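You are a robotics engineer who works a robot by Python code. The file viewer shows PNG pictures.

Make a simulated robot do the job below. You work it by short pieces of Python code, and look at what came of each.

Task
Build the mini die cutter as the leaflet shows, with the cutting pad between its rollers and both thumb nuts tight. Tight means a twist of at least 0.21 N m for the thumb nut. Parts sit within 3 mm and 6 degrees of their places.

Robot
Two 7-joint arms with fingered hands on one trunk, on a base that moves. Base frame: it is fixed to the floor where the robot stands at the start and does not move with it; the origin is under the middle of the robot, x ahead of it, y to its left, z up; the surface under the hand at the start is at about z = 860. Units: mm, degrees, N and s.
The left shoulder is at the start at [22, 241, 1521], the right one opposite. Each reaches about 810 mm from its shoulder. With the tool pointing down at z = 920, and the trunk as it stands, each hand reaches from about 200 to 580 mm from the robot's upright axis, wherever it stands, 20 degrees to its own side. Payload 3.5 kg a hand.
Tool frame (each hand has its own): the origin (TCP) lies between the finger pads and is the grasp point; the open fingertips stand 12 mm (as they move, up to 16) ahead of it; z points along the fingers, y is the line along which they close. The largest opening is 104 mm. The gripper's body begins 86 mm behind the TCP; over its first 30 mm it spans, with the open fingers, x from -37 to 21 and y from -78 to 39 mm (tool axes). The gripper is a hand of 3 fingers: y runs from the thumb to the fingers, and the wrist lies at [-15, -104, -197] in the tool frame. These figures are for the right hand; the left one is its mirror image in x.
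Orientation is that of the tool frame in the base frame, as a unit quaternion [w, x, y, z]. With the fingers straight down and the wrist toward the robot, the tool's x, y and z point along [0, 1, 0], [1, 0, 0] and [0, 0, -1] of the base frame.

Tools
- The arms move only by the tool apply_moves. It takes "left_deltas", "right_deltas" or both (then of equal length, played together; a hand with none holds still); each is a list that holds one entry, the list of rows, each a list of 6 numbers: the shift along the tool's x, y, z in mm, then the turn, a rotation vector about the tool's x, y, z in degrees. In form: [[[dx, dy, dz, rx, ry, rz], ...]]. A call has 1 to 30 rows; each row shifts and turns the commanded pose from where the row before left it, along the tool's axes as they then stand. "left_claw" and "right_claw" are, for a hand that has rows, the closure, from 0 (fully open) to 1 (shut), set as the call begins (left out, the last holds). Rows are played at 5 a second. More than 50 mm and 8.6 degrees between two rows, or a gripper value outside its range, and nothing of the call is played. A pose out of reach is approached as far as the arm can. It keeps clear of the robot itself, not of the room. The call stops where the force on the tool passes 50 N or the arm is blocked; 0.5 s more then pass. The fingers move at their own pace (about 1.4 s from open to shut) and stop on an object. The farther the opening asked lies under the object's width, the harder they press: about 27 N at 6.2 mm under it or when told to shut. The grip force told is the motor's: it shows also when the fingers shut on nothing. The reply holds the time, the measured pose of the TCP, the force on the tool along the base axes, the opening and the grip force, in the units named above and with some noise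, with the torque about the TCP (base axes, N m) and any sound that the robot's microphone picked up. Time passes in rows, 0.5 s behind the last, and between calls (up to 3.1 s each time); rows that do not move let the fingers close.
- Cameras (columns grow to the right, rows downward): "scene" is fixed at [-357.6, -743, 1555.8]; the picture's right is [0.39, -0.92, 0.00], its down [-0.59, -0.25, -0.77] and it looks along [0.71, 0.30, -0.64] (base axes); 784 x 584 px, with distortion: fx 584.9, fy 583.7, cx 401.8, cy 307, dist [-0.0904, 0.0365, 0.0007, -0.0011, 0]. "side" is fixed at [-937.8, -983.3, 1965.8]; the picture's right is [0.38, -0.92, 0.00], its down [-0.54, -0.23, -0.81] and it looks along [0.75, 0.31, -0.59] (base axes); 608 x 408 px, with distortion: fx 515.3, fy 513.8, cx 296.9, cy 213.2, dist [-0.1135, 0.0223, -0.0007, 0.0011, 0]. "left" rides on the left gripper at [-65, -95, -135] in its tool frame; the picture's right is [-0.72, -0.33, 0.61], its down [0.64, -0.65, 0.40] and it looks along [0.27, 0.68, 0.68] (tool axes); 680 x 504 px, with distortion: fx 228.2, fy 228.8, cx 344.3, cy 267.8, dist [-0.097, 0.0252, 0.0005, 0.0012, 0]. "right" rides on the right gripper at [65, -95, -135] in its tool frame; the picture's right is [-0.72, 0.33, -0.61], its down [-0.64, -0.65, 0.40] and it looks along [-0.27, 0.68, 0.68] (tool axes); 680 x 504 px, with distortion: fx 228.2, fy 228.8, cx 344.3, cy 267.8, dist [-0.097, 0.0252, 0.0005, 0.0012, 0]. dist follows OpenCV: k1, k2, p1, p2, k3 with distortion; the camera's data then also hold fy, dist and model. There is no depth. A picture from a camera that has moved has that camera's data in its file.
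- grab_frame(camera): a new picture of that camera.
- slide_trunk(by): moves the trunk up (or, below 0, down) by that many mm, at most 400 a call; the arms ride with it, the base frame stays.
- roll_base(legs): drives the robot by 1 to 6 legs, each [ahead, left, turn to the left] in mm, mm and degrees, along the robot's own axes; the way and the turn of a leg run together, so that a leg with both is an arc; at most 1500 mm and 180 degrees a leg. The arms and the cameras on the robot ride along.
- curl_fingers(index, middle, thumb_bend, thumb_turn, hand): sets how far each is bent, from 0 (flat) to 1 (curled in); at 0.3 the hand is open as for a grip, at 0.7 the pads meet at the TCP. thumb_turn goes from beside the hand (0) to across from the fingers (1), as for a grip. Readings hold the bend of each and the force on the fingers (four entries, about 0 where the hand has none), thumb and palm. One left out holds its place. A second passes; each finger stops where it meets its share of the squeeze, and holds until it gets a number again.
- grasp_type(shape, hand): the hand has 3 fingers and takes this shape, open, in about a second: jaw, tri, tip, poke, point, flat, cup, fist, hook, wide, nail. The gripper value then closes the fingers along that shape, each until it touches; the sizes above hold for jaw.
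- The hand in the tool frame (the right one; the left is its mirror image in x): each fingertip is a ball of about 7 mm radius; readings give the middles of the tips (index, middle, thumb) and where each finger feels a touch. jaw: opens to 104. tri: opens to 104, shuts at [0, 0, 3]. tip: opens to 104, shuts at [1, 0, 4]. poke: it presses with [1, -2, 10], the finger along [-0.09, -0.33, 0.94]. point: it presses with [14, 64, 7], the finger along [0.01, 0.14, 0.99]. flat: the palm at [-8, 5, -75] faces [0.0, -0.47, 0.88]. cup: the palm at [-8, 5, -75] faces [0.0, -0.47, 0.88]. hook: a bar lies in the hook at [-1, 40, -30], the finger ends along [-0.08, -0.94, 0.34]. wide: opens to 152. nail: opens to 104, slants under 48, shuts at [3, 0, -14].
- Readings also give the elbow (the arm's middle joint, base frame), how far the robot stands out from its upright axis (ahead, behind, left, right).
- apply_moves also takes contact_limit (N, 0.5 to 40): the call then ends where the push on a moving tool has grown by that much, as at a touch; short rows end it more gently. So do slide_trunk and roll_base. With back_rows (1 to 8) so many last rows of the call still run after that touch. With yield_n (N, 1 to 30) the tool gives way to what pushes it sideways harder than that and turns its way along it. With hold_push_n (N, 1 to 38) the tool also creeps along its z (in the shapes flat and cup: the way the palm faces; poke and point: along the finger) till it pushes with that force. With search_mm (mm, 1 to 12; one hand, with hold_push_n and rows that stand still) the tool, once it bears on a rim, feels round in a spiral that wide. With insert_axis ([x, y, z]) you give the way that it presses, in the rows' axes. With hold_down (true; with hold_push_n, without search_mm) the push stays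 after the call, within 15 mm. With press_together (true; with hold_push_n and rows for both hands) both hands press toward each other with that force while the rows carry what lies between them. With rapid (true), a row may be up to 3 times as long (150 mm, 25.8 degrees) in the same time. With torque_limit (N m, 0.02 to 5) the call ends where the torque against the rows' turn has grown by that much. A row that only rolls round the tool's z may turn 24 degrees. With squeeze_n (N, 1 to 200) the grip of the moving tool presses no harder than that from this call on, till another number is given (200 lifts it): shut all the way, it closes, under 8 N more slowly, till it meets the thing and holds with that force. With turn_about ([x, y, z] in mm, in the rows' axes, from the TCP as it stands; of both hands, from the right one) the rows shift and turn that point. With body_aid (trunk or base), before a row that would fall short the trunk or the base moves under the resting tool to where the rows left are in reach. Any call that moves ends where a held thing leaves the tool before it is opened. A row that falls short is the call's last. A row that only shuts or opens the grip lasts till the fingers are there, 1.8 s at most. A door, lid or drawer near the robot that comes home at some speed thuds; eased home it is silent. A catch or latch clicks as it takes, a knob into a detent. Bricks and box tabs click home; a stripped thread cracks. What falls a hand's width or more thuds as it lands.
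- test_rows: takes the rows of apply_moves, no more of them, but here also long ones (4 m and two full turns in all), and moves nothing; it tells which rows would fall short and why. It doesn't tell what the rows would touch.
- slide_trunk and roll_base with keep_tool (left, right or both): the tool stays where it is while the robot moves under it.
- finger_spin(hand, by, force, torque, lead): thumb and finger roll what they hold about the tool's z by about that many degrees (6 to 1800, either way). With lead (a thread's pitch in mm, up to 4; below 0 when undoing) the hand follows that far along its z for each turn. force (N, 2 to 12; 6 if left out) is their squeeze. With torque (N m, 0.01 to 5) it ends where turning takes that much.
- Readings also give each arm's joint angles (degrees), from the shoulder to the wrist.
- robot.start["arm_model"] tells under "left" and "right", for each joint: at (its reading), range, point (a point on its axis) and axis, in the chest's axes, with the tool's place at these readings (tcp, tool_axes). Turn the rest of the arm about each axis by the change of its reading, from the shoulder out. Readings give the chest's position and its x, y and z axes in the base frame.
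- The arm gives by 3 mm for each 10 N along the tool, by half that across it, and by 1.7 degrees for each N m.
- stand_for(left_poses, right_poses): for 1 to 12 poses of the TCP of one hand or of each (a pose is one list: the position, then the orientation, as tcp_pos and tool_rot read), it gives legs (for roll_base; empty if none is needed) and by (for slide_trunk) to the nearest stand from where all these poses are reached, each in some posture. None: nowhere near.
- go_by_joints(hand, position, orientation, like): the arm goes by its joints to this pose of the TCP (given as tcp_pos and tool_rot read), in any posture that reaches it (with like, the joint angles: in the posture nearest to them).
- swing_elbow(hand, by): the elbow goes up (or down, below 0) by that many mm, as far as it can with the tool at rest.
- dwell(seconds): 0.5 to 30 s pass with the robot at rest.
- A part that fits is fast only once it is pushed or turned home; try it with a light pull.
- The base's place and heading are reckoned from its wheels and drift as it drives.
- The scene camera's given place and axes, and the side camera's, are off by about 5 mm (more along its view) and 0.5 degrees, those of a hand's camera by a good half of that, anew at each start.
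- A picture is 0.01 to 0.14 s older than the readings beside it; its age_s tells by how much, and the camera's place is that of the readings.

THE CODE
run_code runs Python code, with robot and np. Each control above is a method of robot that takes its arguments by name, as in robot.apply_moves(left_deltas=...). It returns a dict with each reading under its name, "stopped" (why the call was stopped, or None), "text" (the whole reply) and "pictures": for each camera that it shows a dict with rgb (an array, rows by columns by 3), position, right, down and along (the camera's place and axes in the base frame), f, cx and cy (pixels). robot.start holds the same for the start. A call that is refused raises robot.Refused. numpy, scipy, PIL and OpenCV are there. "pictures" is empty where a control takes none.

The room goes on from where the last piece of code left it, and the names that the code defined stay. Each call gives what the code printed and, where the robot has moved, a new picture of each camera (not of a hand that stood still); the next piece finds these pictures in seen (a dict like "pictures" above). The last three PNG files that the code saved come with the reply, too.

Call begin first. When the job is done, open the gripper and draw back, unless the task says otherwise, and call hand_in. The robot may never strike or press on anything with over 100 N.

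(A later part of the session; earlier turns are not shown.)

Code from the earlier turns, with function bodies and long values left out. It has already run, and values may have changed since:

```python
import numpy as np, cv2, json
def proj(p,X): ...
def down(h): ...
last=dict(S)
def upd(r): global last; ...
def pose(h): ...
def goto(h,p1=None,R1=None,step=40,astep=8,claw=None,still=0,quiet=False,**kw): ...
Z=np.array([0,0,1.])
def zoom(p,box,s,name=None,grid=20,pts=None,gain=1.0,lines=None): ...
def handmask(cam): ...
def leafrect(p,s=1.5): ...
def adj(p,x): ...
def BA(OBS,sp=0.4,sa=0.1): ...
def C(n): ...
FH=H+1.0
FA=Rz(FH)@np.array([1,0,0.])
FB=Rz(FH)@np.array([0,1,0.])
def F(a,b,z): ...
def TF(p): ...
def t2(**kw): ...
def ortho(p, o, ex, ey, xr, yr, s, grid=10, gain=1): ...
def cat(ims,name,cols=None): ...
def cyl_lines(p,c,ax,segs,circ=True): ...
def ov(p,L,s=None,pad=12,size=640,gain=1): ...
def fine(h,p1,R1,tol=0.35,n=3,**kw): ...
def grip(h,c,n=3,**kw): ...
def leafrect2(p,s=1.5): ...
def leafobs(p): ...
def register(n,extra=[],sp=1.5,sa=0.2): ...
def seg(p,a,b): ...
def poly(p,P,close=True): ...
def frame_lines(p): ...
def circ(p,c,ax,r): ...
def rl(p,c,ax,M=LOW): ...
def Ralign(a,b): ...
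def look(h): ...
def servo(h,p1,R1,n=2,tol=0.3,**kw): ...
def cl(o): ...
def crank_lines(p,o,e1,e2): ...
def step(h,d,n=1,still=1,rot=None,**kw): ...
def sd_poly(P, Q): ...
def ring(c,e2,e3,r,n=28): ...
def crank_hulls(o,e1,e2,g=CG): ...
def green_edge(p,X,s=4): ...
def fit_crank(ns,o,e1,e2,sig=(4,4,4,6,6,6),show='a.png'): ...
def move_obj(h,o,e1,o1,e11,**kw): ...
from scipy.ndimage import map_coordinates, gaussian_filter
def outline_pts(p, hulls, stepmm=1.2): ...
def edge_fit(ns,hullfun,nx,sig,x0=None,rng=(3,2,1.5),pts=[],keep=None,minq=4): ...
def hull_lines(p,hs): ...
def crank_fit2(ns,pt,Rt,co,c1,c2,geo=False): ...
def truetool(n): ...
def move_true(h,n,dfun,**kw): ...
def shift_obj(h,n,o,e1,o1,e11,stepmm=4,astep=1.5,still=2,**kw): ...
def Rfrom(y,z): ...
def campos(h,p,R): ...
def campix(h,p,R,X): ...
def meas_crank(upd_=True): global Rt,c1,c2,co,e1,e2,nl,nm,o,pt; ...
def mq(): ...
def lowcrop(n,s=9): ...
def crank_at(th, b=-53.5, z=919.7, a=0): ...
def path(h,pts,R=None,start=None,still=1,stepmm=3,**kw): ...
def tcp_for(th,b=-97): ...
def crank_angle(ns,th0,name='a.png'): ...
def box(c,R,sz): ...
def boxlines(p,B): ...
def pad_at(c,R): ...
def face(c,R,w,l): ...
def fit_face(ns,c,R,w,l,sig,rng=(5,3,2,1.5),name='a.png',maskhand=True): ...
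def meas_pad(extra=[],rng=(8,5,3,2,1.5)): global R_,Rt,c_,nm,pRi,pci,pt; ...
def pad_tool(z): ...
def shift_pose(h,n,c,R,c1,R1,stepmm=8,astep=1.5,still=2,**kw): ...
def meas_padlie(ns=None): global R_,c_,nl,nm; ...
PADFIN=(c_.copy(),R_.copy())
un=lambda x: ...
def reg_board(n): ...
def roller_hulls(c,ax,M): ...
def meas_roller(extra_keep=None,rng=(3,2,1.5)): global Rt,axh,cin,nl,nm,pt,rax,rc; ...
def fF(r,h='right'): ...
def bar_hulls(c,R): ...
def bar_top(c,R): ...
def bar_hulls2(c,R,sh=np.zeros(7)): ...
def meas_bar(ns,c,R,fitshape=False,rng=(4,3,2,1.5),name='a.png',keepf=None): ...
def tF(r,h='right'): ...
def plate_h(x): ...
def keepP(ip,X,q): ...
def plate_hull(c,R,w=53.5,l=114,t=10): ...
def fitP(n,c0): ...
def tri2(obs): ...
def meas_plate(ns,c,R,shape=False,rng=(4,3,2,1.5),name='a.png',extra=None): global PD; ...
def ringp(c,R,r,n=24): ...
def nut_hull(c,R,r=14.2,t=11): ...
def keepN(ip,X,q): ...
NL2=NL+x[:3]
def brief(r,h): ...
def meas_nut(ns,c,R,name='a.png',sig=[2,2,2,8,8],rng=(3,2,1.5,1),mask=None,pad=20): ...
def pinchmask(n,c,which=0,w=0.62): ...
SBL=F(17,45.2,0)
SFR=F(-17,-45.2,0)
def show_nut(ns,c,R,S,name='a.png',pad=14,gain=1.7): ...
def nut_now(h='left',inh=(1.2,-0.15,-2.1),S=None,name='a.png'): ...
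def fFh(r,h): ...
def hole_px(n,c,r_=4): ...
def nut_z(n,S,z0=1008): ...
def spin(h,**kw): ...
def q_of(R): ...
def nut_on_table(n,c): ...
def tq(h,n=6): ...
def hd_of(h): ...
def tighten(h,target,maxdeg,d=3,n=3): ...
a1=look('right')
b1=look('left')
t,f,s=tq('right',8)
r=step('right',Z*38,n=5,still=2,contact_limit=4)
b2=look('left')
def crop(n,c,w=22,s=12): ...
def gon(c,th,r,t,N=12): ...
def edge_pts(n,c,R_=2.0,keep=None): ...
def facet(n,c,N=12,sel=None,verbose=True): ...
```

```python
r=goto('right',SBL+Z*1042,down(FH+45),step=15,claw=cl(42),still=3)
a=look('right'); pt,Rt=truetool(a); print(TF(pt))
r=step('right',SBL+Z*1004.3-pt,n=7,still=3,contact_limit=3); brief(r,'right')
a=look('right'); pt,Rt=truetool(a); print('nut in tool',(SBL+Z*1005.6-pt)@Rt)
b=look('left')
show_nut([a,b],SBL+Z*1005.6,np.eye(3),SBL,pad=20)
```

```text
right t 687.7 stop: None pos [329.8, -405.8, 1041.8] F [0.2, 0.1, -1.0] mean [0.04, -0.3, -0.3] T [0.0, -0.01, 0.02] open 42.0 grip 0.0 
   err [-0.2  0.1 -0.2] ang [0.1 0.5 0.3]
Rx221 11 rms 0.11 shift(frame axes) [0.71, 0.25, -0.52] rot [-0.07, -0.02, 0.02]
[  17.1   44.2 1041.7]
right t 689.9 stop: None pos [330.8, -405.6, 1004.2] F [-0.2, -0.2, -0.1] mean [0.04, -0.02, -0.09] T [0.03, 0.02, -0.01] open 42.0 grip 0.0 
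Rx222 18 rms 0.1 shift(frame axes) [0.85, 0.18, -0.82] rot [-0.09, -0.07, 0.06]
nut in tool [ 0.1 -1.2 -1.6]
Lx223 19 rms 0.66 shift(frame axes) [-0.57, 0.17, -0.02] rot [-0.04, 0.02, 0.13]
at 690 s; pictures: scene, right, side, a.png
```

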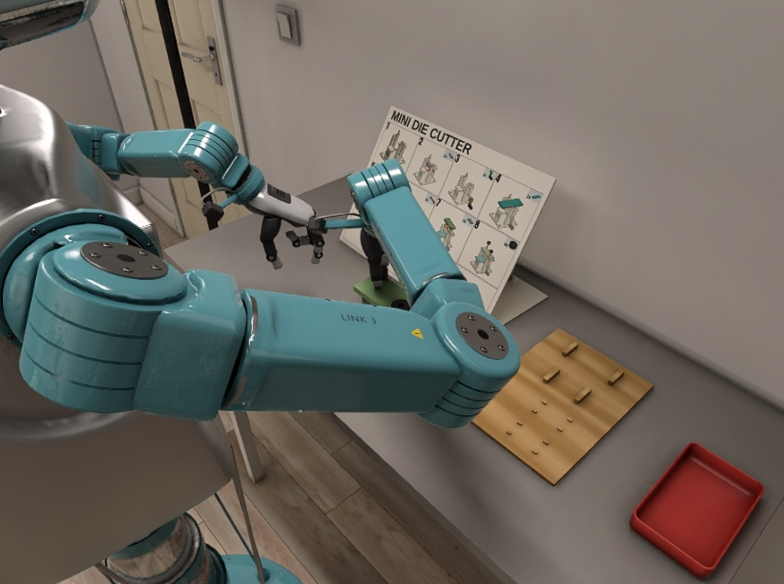

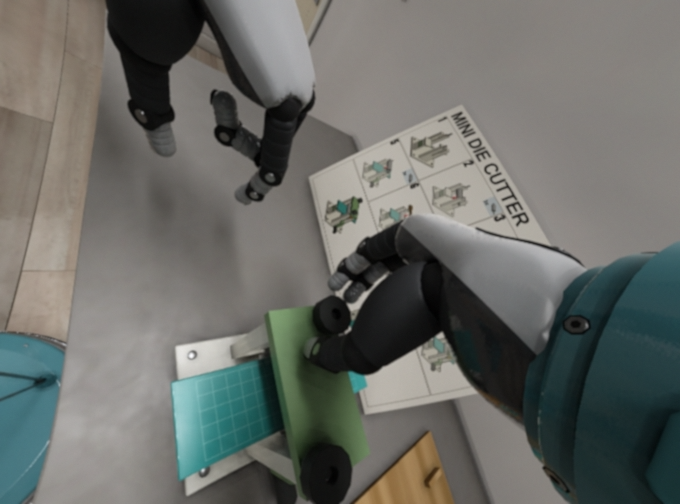

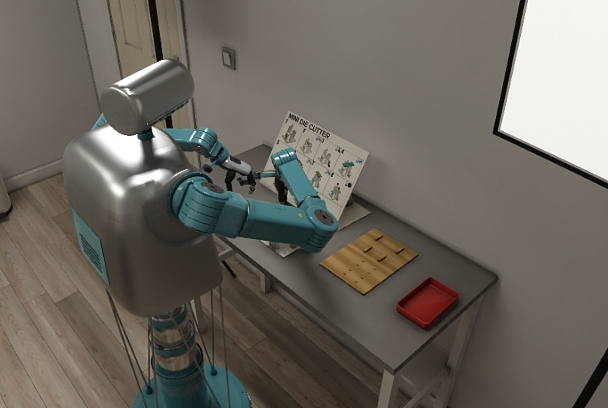

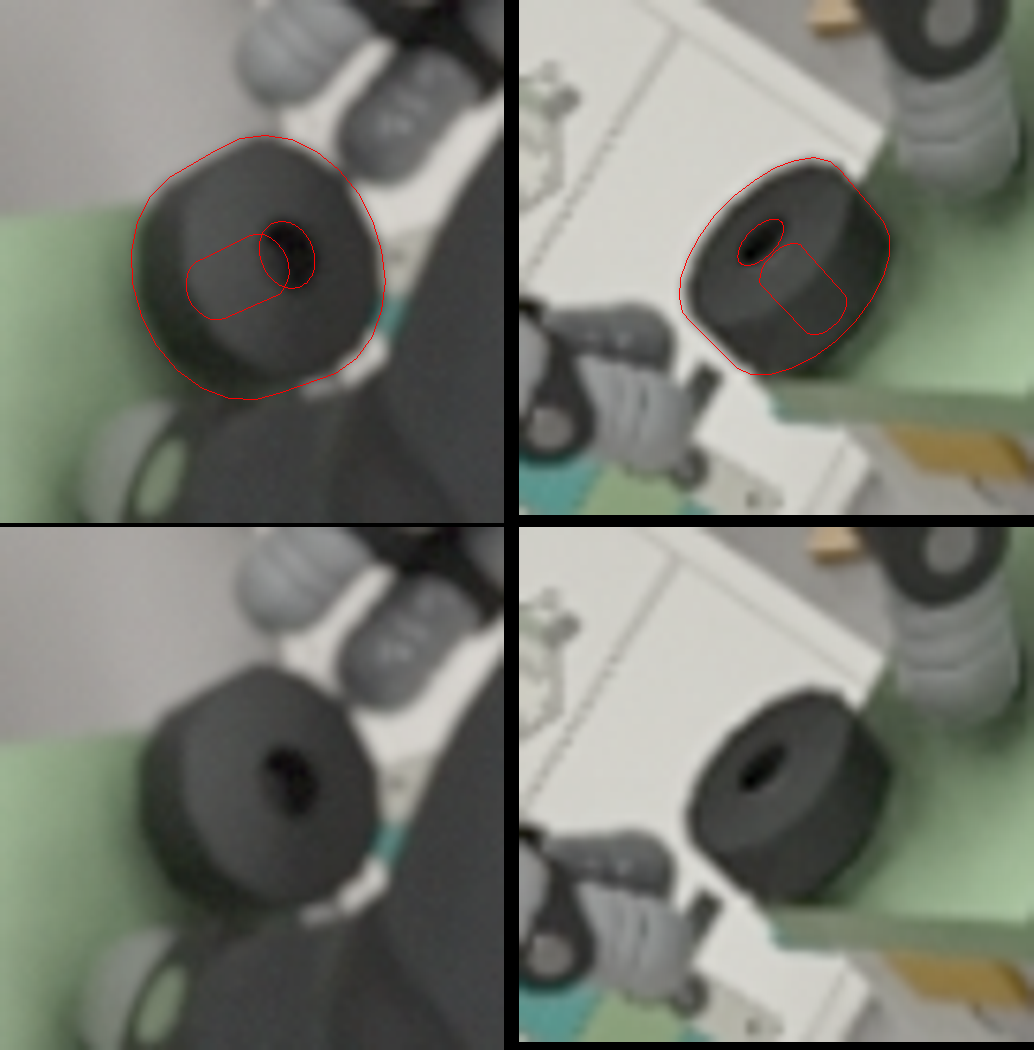

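```python
r=step('right',-Rt[:,1]*0.7,n=1,still=1)
r=grip('right',1.0,n=6,squeeze_n=8)
r=grip('right',1.0,n=4,squeeze_n=24); print(r.get('right_touch'))
t1=tq('right',4); print(np.round(t1[0],3).tolist(),t1[1])
b0=look('left'); print(facet(b0,SBL+Z*1005.6))
log=tighten('right',0.27,30,d=2.5)
b1=look('left'); a1=look('right'); print(facet(b1,SBL+Z*1005.6))
show_nut([a1,b1],SBL+Z*1005.6,np.eye(3),SBL,pad=20)
```

```text
right t 692.4 stop: None pos [330.8, -405.8, 1004.3] F [0.5, -0.7, 0.3] mean [0.24, -0.24, 0.39] T [0.02, 0.0, -0.01] open 21.5 grip 6.3 
   tips [[9.4, 18.7, 3.9], [-9.1, 18.7, 4.2], [1.3, -19.7, 3.1]] ff [4.2, 2.0, 0.0, 0.0, 6.2, 0.1]
right t 693.6 stop: None pos [330.4, -405.6, 1004.2] F [-1.4, 0.0, -0.6] mean [-0.72, -0.42, 0.07] T [0.06, 0.02, 0.02] open 17.8 grip 23.6 
   tips [[10.0, 16.0, 4.1], [-9.6, 17.0, 2.6], [-0.2, -17.9, 2.6]] ff [10.1, 9.4, 0.0, 0.0, 22.4, 0.0]
[[7.2, 13.7, 3.7], [-6.6, 13.6, 3.2], [1.2, -13.3, 2.8]]
[0.012, -0.017, 0.078] [-1.7 -0.4  0.1]
Lx224 20 rms 0.61 shift(frame axes) [-0.83, 0.44, -0.1] rot [0.02, 0.04, 0.12]
(np.float64(0.33), np.float64(0.196), np.float64(14.28), 169)
2.5 hd 43.2 first 0.13 Tz 0.168 F [-0.5  0.4 -0. ] tips [[8.8, 16.9], [-8.9, 17.4], [-0.2, -17.9]] grip 23.9  
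5.0 hd 40.6 first 0.22 Tz 0.217 F [-0.3  0.1  0.2] tips [[7.6, 16.4], [-8.9, 17.4], [-0.2, -17.9]] grip 24.6  
7.5 hd 38.0 first 0.20 Tz 0.225 F [-0.4  0.5 -0.1] tips [[7.6, 16.4], [-8.9, 17.4], [-0.2, -17.9]] grip 23.7  
10.0 hd 35.6 first 0.24 Tz 0.237 F [-1.1  1.8  0.2] tips [[7.6, 16.4], [-8.9, 17.4], [-0.2, -17.9]] grip 24.2  
12.5 hd 33.2 first 0.24 Tz 0.237 F [-0.4  0.4 -0. ] tips [[7.6, 16.4], [-8.9, 17.4], [-0.2, -17.9]] grip 23.8  
15.0 hd 30.6 first 0.23 Tz 0.242 F [-0.2  0.2  0.1] tips [[7.6, 16.4], [-8.9, 17.4], [-0.2, -17.9]] grip 24.0  
17.5 hd 28.2 first 0.26 Tz 0.258 F [-1.1  2.1 -0.1] tips [[7.6, 16.4], [-8.9, 17.4], [-0.2, -17.9]] grip 24.5  
20.0 hd 25.9 first 0.26 Tz 0.263 F [-0.5  0.4 -0.1] tips [[7.6, 16.4], [-8.9, 17.4], [-0.2, -17.9]] grip 24.1  
22.5 hd 23.2 first 0.28 Tz 0.290 F [-0.2  0.2 -0.2] tips [[7.6, 16.4], [-8.9, 17.4], [-0.2, -17.9]] grip 24.0  
Lx225 19 rms 0.58 shift(frame axes) [-0.94, -0.01, 0.04] rot [0.0, 0.05, 0.0]
Rx226 27 rms 0.09 shift(frame axes) [0.92, -0.36, -0.62] rot [-0.01, -0.08, 0.06]
(np.float64(7.3), np.float64(0.571), np.float64(14.6), 158)
at 716 s; pictures: scene, right, side, a.png
```

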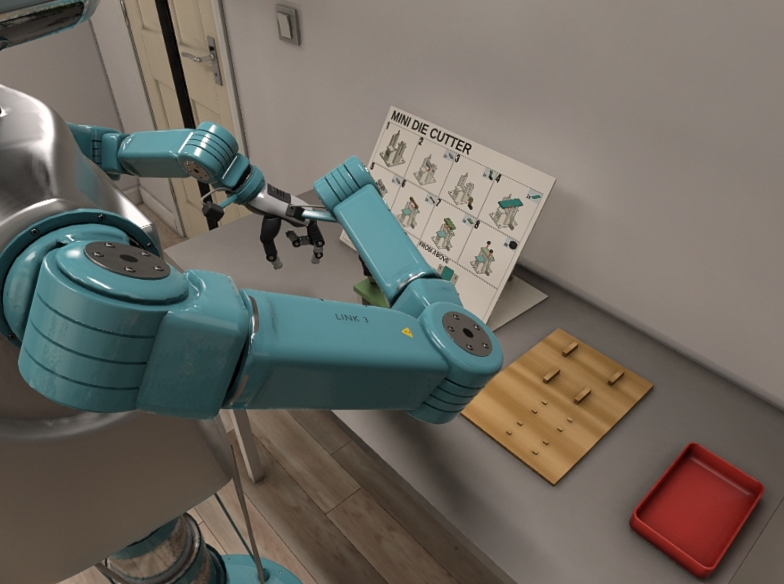

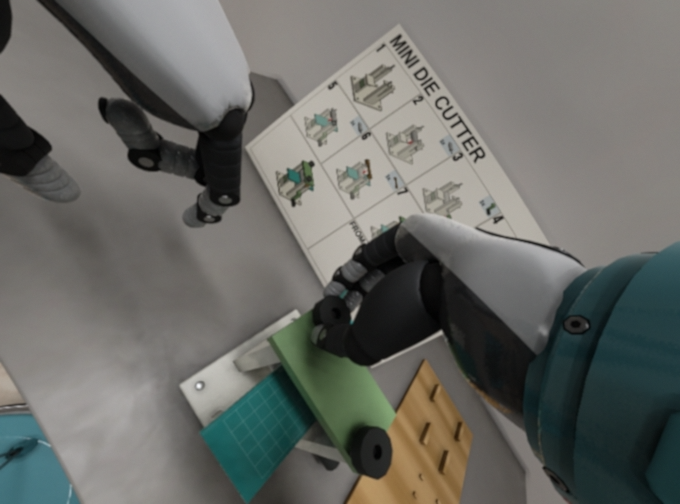

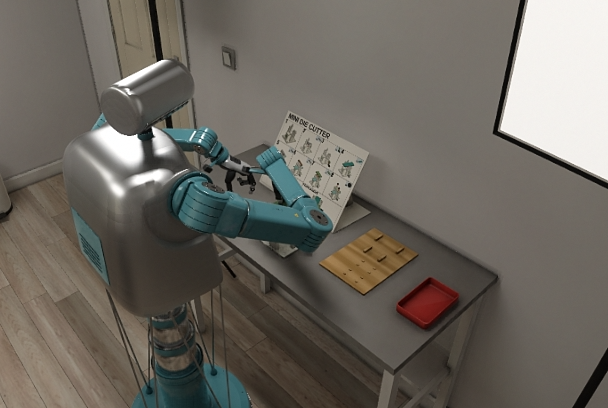

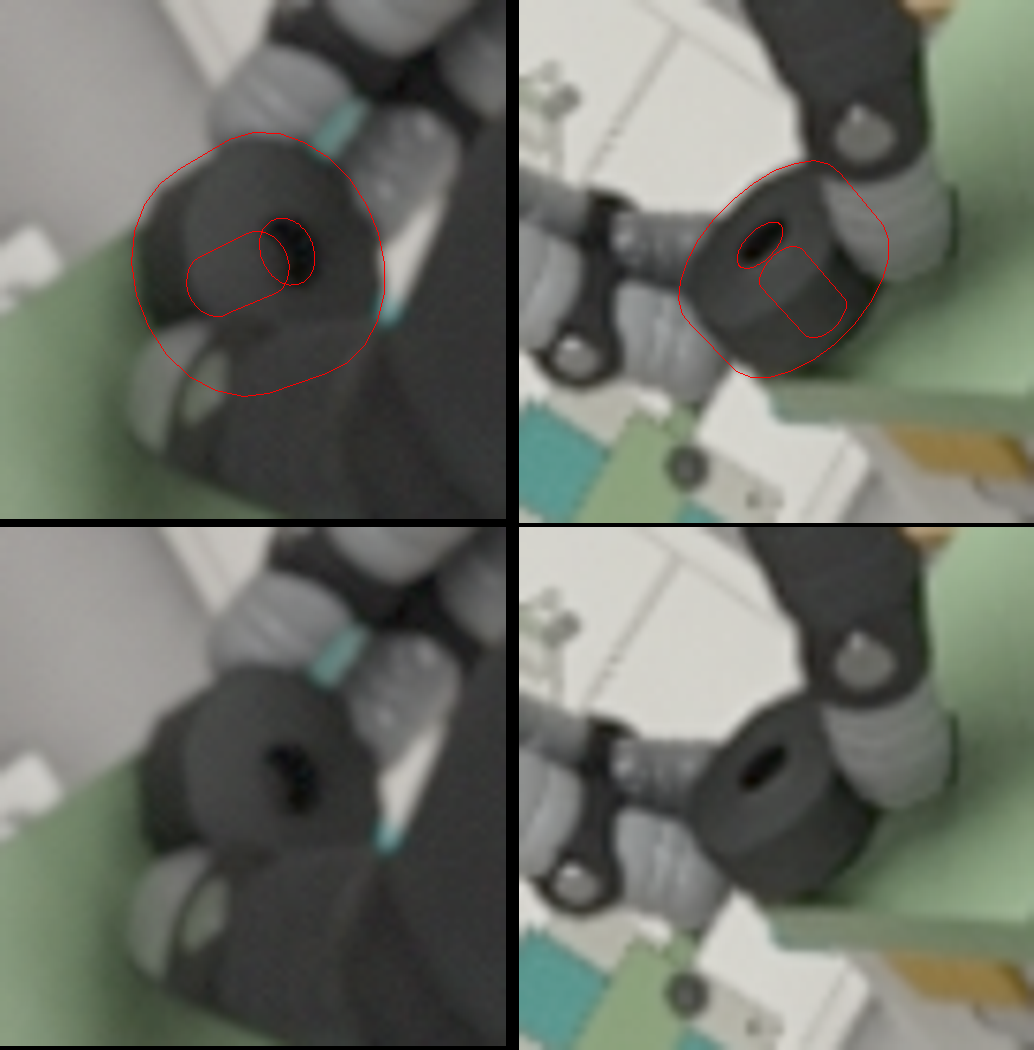

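```python
log=tighten('right',0.305,5,d=2.5,n=5)
r=upd(robot.apply_moves(right_deltas=[[[0,0,0,0,0,-2.]]*2+[[0.]*6]])); print(tq('right',2)[0].round(2).tolist())
r=grip('right',1.0,n=3,squeeze_n=4)
r=grip('right',cl(46),n=5)
r=step('right',Z*38,n=5,still=0,contact_limit=4); brief(r,'right')
r=goto('right',SFR+Z*1042,down(FH+45),step=15,claw=cl(42),still=3)
a=look('right'); b2=look('left'); pt,Rt=truetool(a); print(TF(pt))
print('facets FR, BL',facet(b2,SFR+Z*1005.6),facet(b2,SBL+Z*1005.6))
r=step('right',SFR+Z*1004.3-pt-Rt[:,1]*0.8,n=7,still=3,contact_limit=3); brief(r,'right')
a=look('right'); pt,Rt=truetool(a); print('nut in tool',(SFR+Z*1005.6-pt)@Rt)
```

```text
2.5 hd 20.8 first 0.27 Tz 0.287 F [-0.4  0.8  0.1] tips [[7.6, 16.4], [-8.9, 17.4], [-0.2, -17.9]] grip 24.2  
5.0 hd 18.2 first 0.33 Tz 0.273 F [-0.3  0.4  0.1] tips [[9.0, 17.4], [-8.9, 17.4], [-0.2, -17.9]] grip 23.9  
[0.0, 0.0, 0.2]
right t 725.5 stop: None pos [330.5, -405.2, 1004.9] F [1.2, -1.3, 0.7] mean [1.06, -2.18, -0.24] T [0.0, -0.03, 0.05] open 19.9 grip 5.0 
   tips [[8.8, 17.9, 4.0], [-10.1, 18.4, 4.1], [1.4, -18.6, 3.5]] ff [5.5, 2.2, 0.0, 0.0, 6.3, 0.1]
right t 728.6 stop: None pos [330.0, -404.8, 1004.5] F [-0.7, -0.4, 0.8] mean [0.41, -0.35, -0.27] T [0.02, 0.03, 0.03] open 43.3 grip 0.1 
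   tips [[8.6, 30.2, 5.2], [-9.2, 29.3, 4.2], [0.3, -31.3, 2.7]] ff [0.0, 0.0, 0.1, 0.1, 0.1, 0.1]
right t 730.5 stop: None pos [329.1, -404.7, 1043.8] F [0.0, 1.1, 0.5] mean None T [0.0, 0.0, 0.01] open 43.3 grip 0.1 
right t 732.6 stop: None pos [262.6, -474.6, 1041.7] F [0.1, 0.6, -0.1] mean [-0.12, -0.08, -0.02] T [0.0, 0.0, 0.03] open 40.8 grip 0.1 
   err [ 0.4  0.  -0.3] ang [ 0.  -0.2 -0.1]
Rx227 23 rms 0.09 shift(frame axes) [0.72, -0.18, -0.27] rot [-0.03, 0.03, 0.13]
Lx228 29 rms 0.04 shift(frame axes) [-0.09, -0.05, -0.19] rot [-0.02, 0.01, 0.05]
[ -14.9  -44.7 1040.8]
facets FR, BL (np.float64(14.65), np.float64(0.189), np.float64(14.7), 155) (np.float64(11.71), np.float64(0.138), np.float64(14.5), 172)
right t 734.8 stop: None pos [260.1, -475.3, 1004.5] F [0.7, 0.6, -0.3] mean [0.26, 0.31, 0.09] T [0.03, 0.0, -0.01] open 40.8 grip 0.0 
Rx229 26 rms 0.09 shift(frame axes) [1.44, 0.75, -0.4] rot [-0.08, -0.02, 0.04]
nut in tool [ 0.1  1.8 -1.8]
at 735 s; pictures: scene, right, side
```

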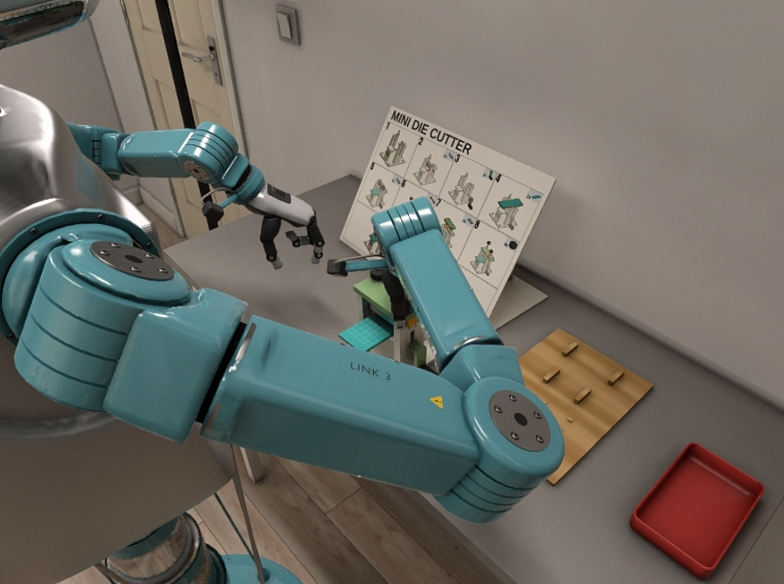

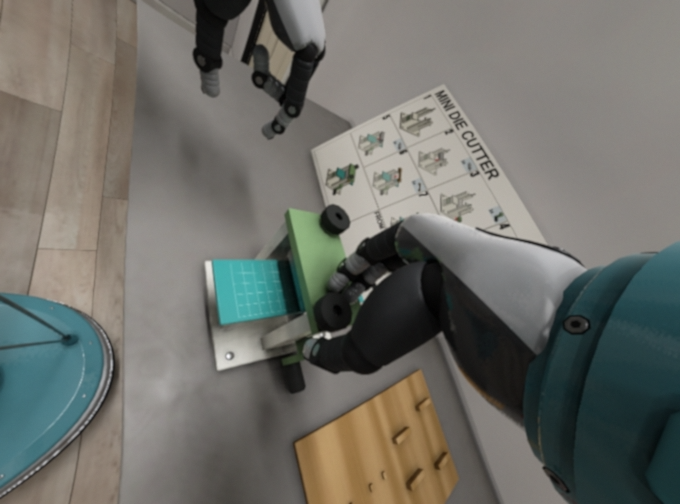

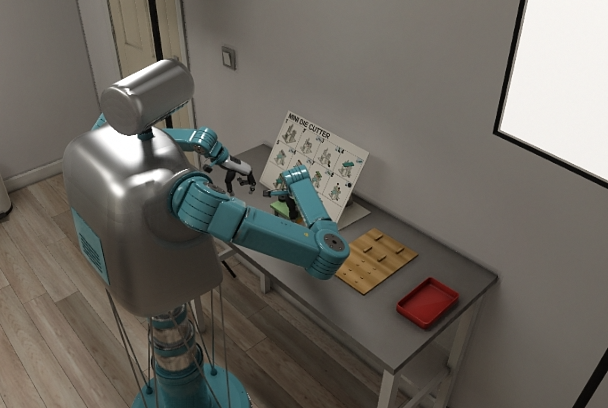

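```python
r=step('right',Rt[:,1]*1.5,n=1,still=1)
r=grip('right',1.0,n=6,squeeze_n=8)
r=grip('right',1.0,n=4,squeeze_n=24); print(r.get('right_touch'))
t1=tq('right',4); print(np.round(t1[0],3).tolist(),t1[1])
log=tighten('right',0.275,24,d=2.0)
```

```text
right t 737.3 stop: None pos [261.9, -473.3, 1004.7] F [2.1, 1.6, -0.4] mean [1.74, 1.08, 0.14] T [0.02, -0.02, 0.0] open 18.7 grip 8.2 
   tips [[9.1, 16.1, 4.9], [-8.6, 19.0, 3.6], [0.0, -18.9, 2.9]] ff [5.9, 3.9, 0.0, 0.1, 6.6, 0.0]
right t 738.2 stop: None pos [261.6, -473.2, 1004.6] F [2.8, 1.8, 0.3] mean [2.63, 1.88, -0.2] T [0.02, -0.03, 0.0] open 16.2 grip 24.2 
   tips [[10.6, 14.6, 5.8], [-9.8, 17.5, 4.2], [-0.4, -18.1, 3.2]] ff [11.4, 12.3, 0.0, 0.1, 22.0, 0.0]
[[7.0, 12.2, 5.1], [-8.5, 13.9, 3.9], [-0.2, -12.6, 2.7]]
[0.01, -0.04, 0.012] [ 2.6  2.  -0. ]
2.0 hd 43.3 first 0.06 Tz 0.087 F [ 2.8  3.  -0.1] tips [[9.1, 15.8], [-9.8, 17.5], [-0.4, -18.1]] grip 24.4  
4.0 hd 41.7 first 0.15 Tz 0.122 F [ 1.7  3.2 -0. ] tips [[9.1, 15.8], [-9.8, 17.5], [-0.4, -18.1]] grip 24.2  
6.0 hd 39.7 first 0.17 Tz 0.188 F [ 2.2  2.9 -0.1] tips [[9.1, 15.8], [-9.8, 17.5], [0.3, -17.8]] grip 24.1  
8.0 hd 37.6 first 0.22 Tz 0.235 F [ 2.5  3.1 -0. ] tips [[9.6, 15.1], [-8.3, 17.7], [0.0, -18.1]] grip 24.1  
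10.0 hd 35.8 first 0.31 Tz 0.290 F [ 4.6  3.6 -0. ] tips [[9.9, 14.1], [-7.9, 17.6], [1.5, -18.4]] grip 23.7
at 752 s; pictures: scene, right, side
```

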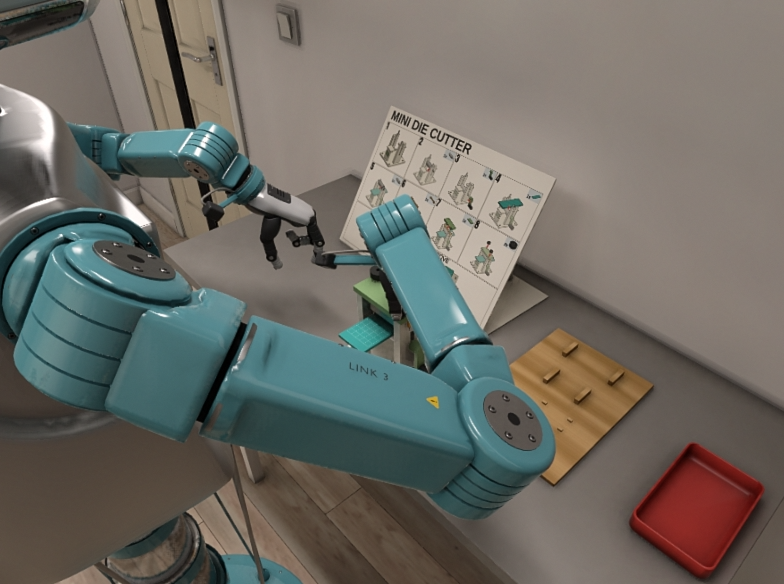

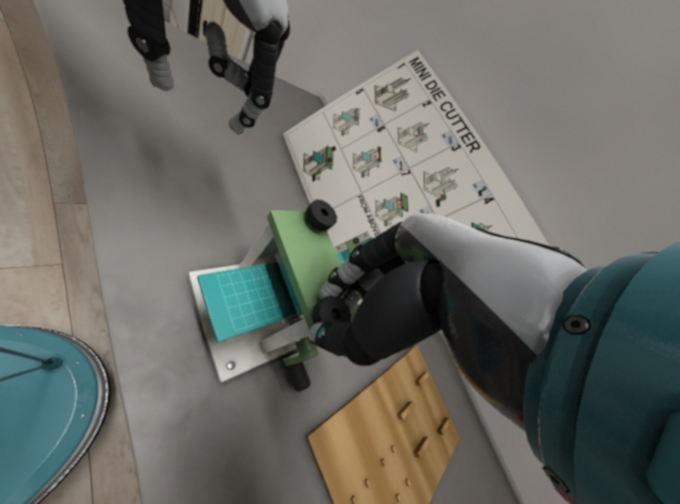

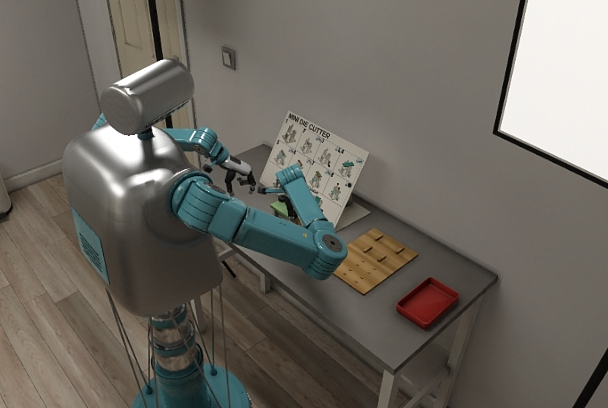

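```python
r=upd(robot.apply_moves(right_deltas=[[[0,0,0,0,0,-2.]]*3+[[0.]*6]])); print(tq('right',2)[0].round(2).tolist())
r=grip('right',1.0,n=3,squeeze_n=4)
r=grip('right',cl(46),n=5)
r=step('right',Z*40,n=5,still=0,contact_limit=4); brief(r,'right')
r=goto('right',F(40,-62,1050),down(FH+10),step=20)
r=goto('right',F(40,-70,1040),down(FH),step=20,still=3)
b2=look('left'); a2=look('right')
print('facets FR, BL',facet(b2,SFR+Z*1005.6),facet(b2,SBL+Z*1005.6))
print('heights',nut_z(b2,SFR,1006)[:2],nut_z(b2,SBL,1006)[:2])
c_,R_=PADFIN; meas_padlie()
```

```text
[0.05, -0.02, 0.11]
right t 755.1 stop: None pos [262.9, -475.4, 1003.6] F [3.5, 3.2, 0.0] mean [2.79, 2.8, -0.05] T [0.04, -0.06, 0.04] open 18.3 grip 4.2 
   tips [[9.3, 15.9, 4.9], [-8.7, 18.9, 3.3], [1.7, -18.4, 3.5]] ff [6.4, 3.2, 0.0, 0.1, 4.9, 0.1]
right t 757.2 stop: None pos [261.8, -474.6, 1005.8] F [0.1, 0.4, 0.0] mean [0.49, 0.7, -0.02] T [-0.02, -0.02, -0.02] open 46.0 grip 0.1 
   tips [[8.5, 30.2, 4.3], [-8.7, 30.1, 4.3], [0.1, -30.9, 3.3]] ff [0.0, 0.0, 0.0, 0.1, 0.0, 0.0]
right t 759.2 stop: None pos [262.1, -474.7, 1043.6] F [0.4, -0.3, 0.1] mean None T [0.02, 0.02, 0.02] open 46.0 grip 0.0 
right t 760.4 stop: None pos [306.3, -512.5, 1051.3] F [-1.0, -0.4, 0.7] mean None T [0.0, 0.04, -0.02] open 46.0 grip 0.1 
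   err [-1.1  0.7  1.3] ang [0.1 0.2 0. ]
right t 761.5 stop: None pos [303.6, -522.4, 1039.8] F [-1.2, -0.2, -0.7] mean [0.33, 0.1, 0.16] T [-0.02, -0.06, 0.0] open 46.0 grip 0.1 
   err [-0.5 -1.9 -0.2] ang [0.  0.  0.1]
Lx230 29 rms 0.05 shift(frame axes) [-0.77, 0.27, -0.25] rot [-0.05, 0.02, 0.05]
Rx231 45 rms 0.1 shift(frame axes) [-0.37, -2.35, -0.37] rot [0.02, 0.01, 0.1]
facets FR, BL (np.float64(12.12), np.float64(0.194), np.float64(14.73), 154) (np.float64(10.6), np.float64(0.142), np.float64(14.54), 171)
heights (np.float64(1005.45), np.float64(0.08)) (np.float64(1005.65), np.float64(0.16))
pad R/L/both [([1.47, 0.39], 0.59), ([0.74, 1.05], 1.58), ([1.43, 0.43], 0.77)] tool [  40.8  -71.5 1039.7]
at 762 s; pictures: scene, right, side, a.png
```

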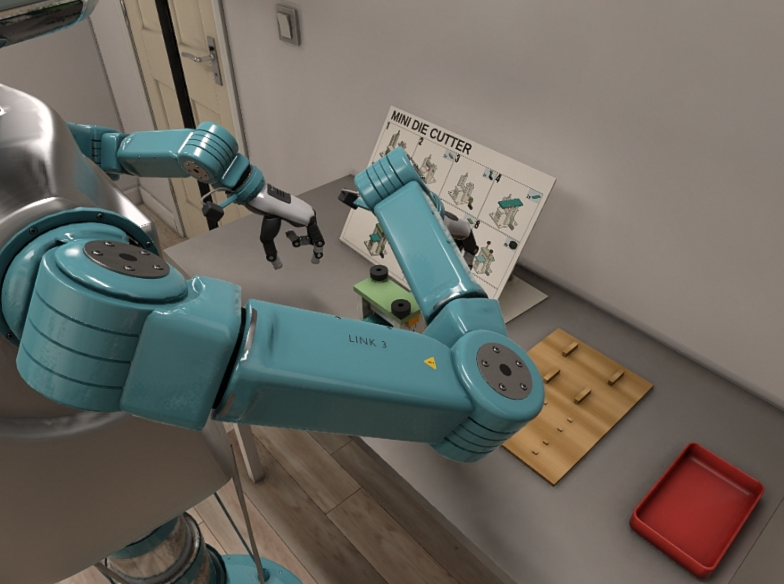

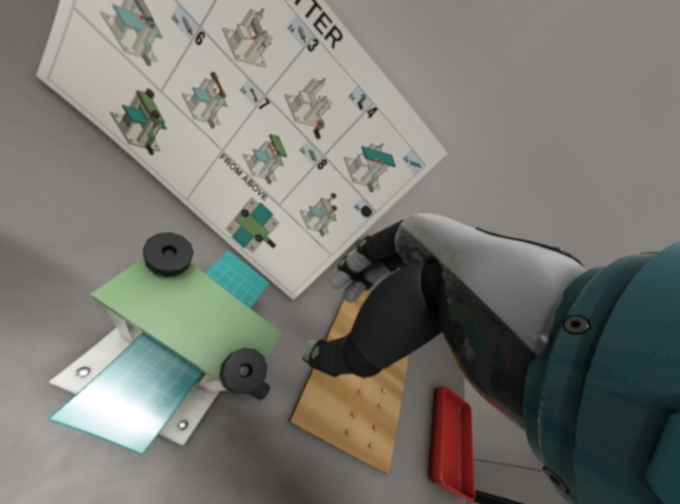

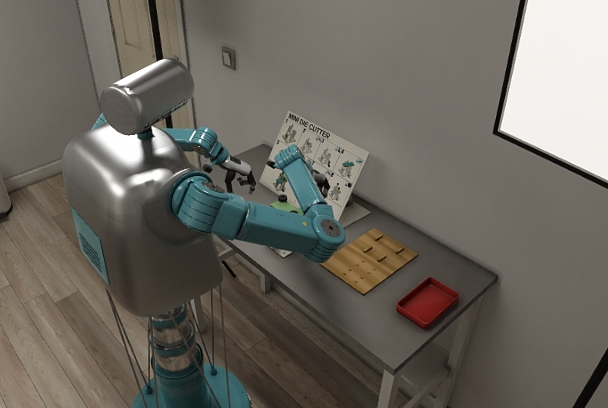

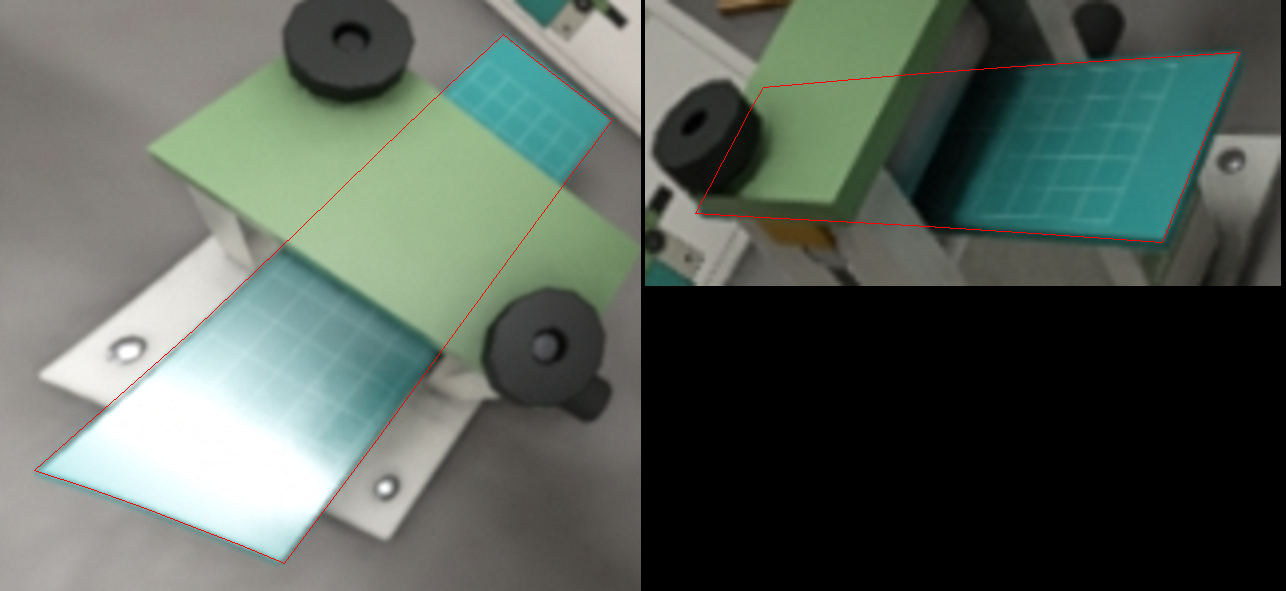

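```python
r=goto('right',F(60,-185,1030),down(FH+35),step=25)
r=goto('right',F(70,-190,950),down(FH+35),step=20,still=2)
r=goto('left',F(0,200,990),down(FH-25),step=25)
r=goto('left',F(20,200,905),down(FH-25),step=20,still=3)
a3=look('right'); b3=look('left')
print(crank_angle([a3],0))
p=C(b3); q=C(a3)
def boxof(p,pts,pad=15):
    uv=proj(p,np.array(pts)); lo=np.maximum(uv.min(0)-pad,0); hi=np.minimum(uv.max(0)+pad,[680,504]); return (*lo,*hi)
pts=[F(a,b,z) for a in (-60,60) for b in (-70,70) for z in (865,1010)]
bx=boxof(p,pts); by=boxof(q,pts+[F(0,-110,880)])
zoom(p,bx,1000/max(bx[2]-bx[0],bx[3]-bx[1]),grid=0,gain=1.3).save('b.png'); zoom(q,by,1000/max(by[2]-by[0],by[3]-by[1]),grid=0,gain=1.3).save('c.png')
```

```text
right t 763.0 stop: None pos [276.7, -631.5, 1028.0] F [0.0, 0.2, 0.7] mean None T [-0.01, -0.01, -0.02] open 46.0 grip 0.1 
   err [ 1.1  2.2 -2. ] ang [ 0.2 -0.5 -0.1]
right t 764.3 stop: None pos [282.7, -643.3, 951.0] F [0.2, 0.3, 0.1] mean [0.55, -0.18, -0.37] T [0.01, -0.01, 0.04] open 46.0 grip 0.0 
   err [-0. -1.  1.] ang [-0.1  0.2 -0.1]
left t 765.4 stop: None pos [377.7, -258.0, 990.8] F [-0.4, -0.1, 1.1] mean None T [0.0, 0.02, 0.02] open 44.8 grip 0.1 
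   err [ 0.3 -0.4  0.8] ang [-0.2 -0.1 -0. ]
left t 767.1 stop: None pos [395.3, -265.1, 904.5] F [-0.6, 0.2, 0.8] mean [-0.1, -0.14, 0.17] T [0.0, -0.01, -0.01] open 44.8 grip 0.0 
   err [-0.4  0.6 -0.5] ang [ 0.   0.  -0.1]
Rx234 40 rms 0.09 shift(frame axes) [0.48, -0.67, 0.12] rot [0.09, 0.0, 0.07]
Lx235 50 rms 0.06 shift(frame axes) [-0.5, -1.95, 0.16] rot [0.08, 0.01, 0.06]
edge fit [-0.19, -0.65, 1.36, 0.01] n [108] med 0.33
angle -0.2
-0.18882344332229448
at 767 s; pictures: scene, right, left, side, a.png, b.png, c.png
```

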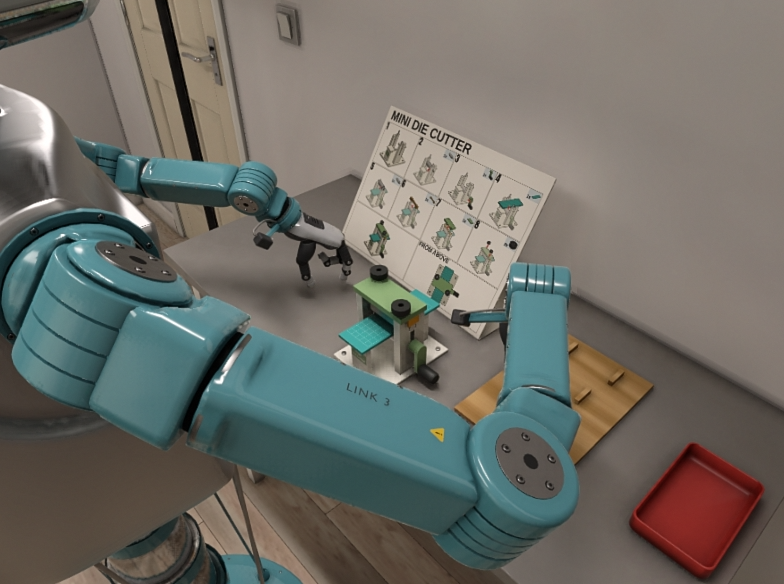

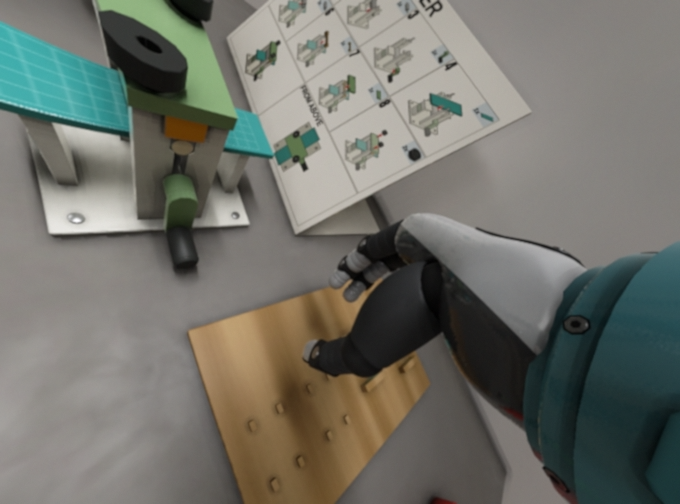

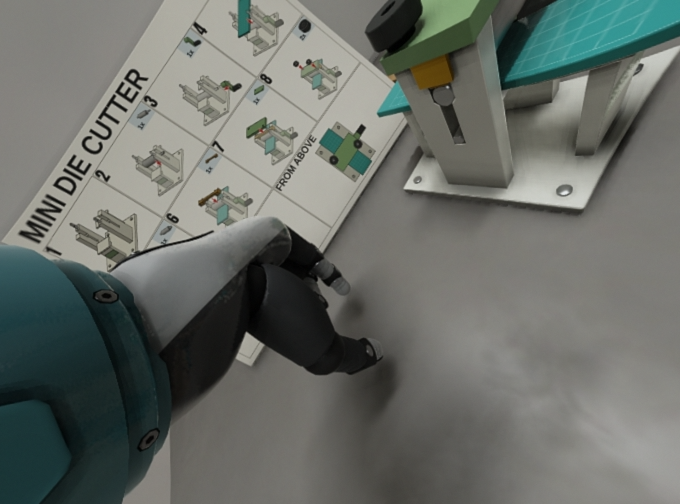

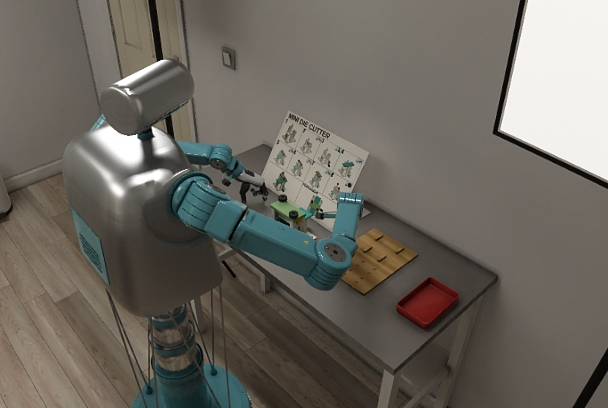

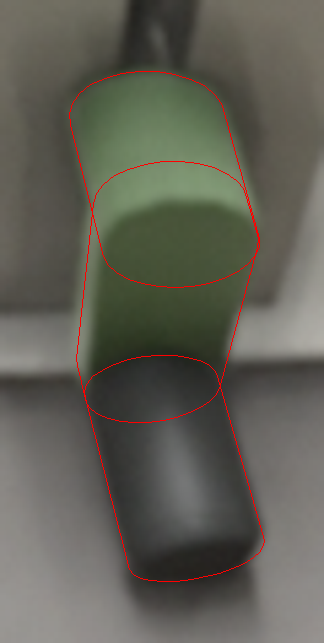

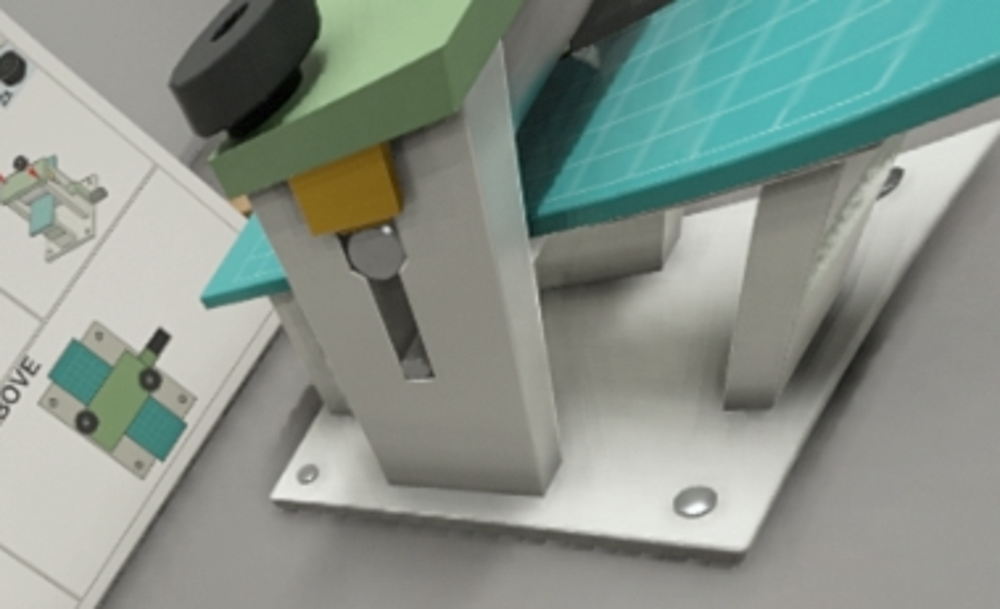

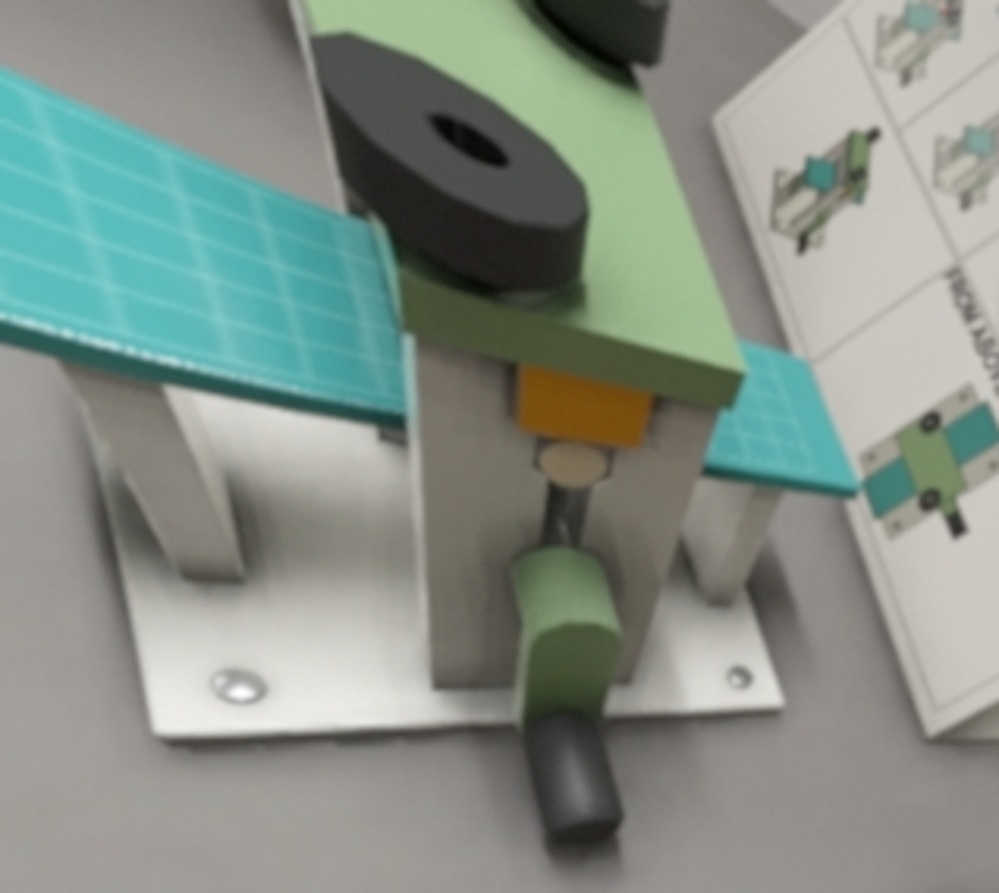

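```python
Rj=np.c_[FA,Z,FB]
ims=[]
for n in ('Lx177',b3):
    p=C(n); L=[]
    for b in (52.2,49.2): L+=poly(p,ringp(F(0,b,919.8),Rj,4))
    L+=poly(p,ringp(F(0,52.2,953),Rj,7))
    ims.append(ov(p,L,pad=12,size=800,gain=1.5)); A=np.vstack(L); lo=A.min(0)-12; hi=A.max(0)+12
    ims.append(zoom(p,(*lo,*hi),800/max(hi-lo),grid=0,gain=1.5))
cat(ims,'a.png')
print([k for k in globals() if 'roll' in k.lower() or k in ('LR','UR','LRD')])
```

```text
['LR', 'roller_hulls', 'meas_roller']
at 767 s; pictures: none, as the robot has not moved
```

View /a.png

```text
The path /a.png does not exist. Please provide a valid path.
```

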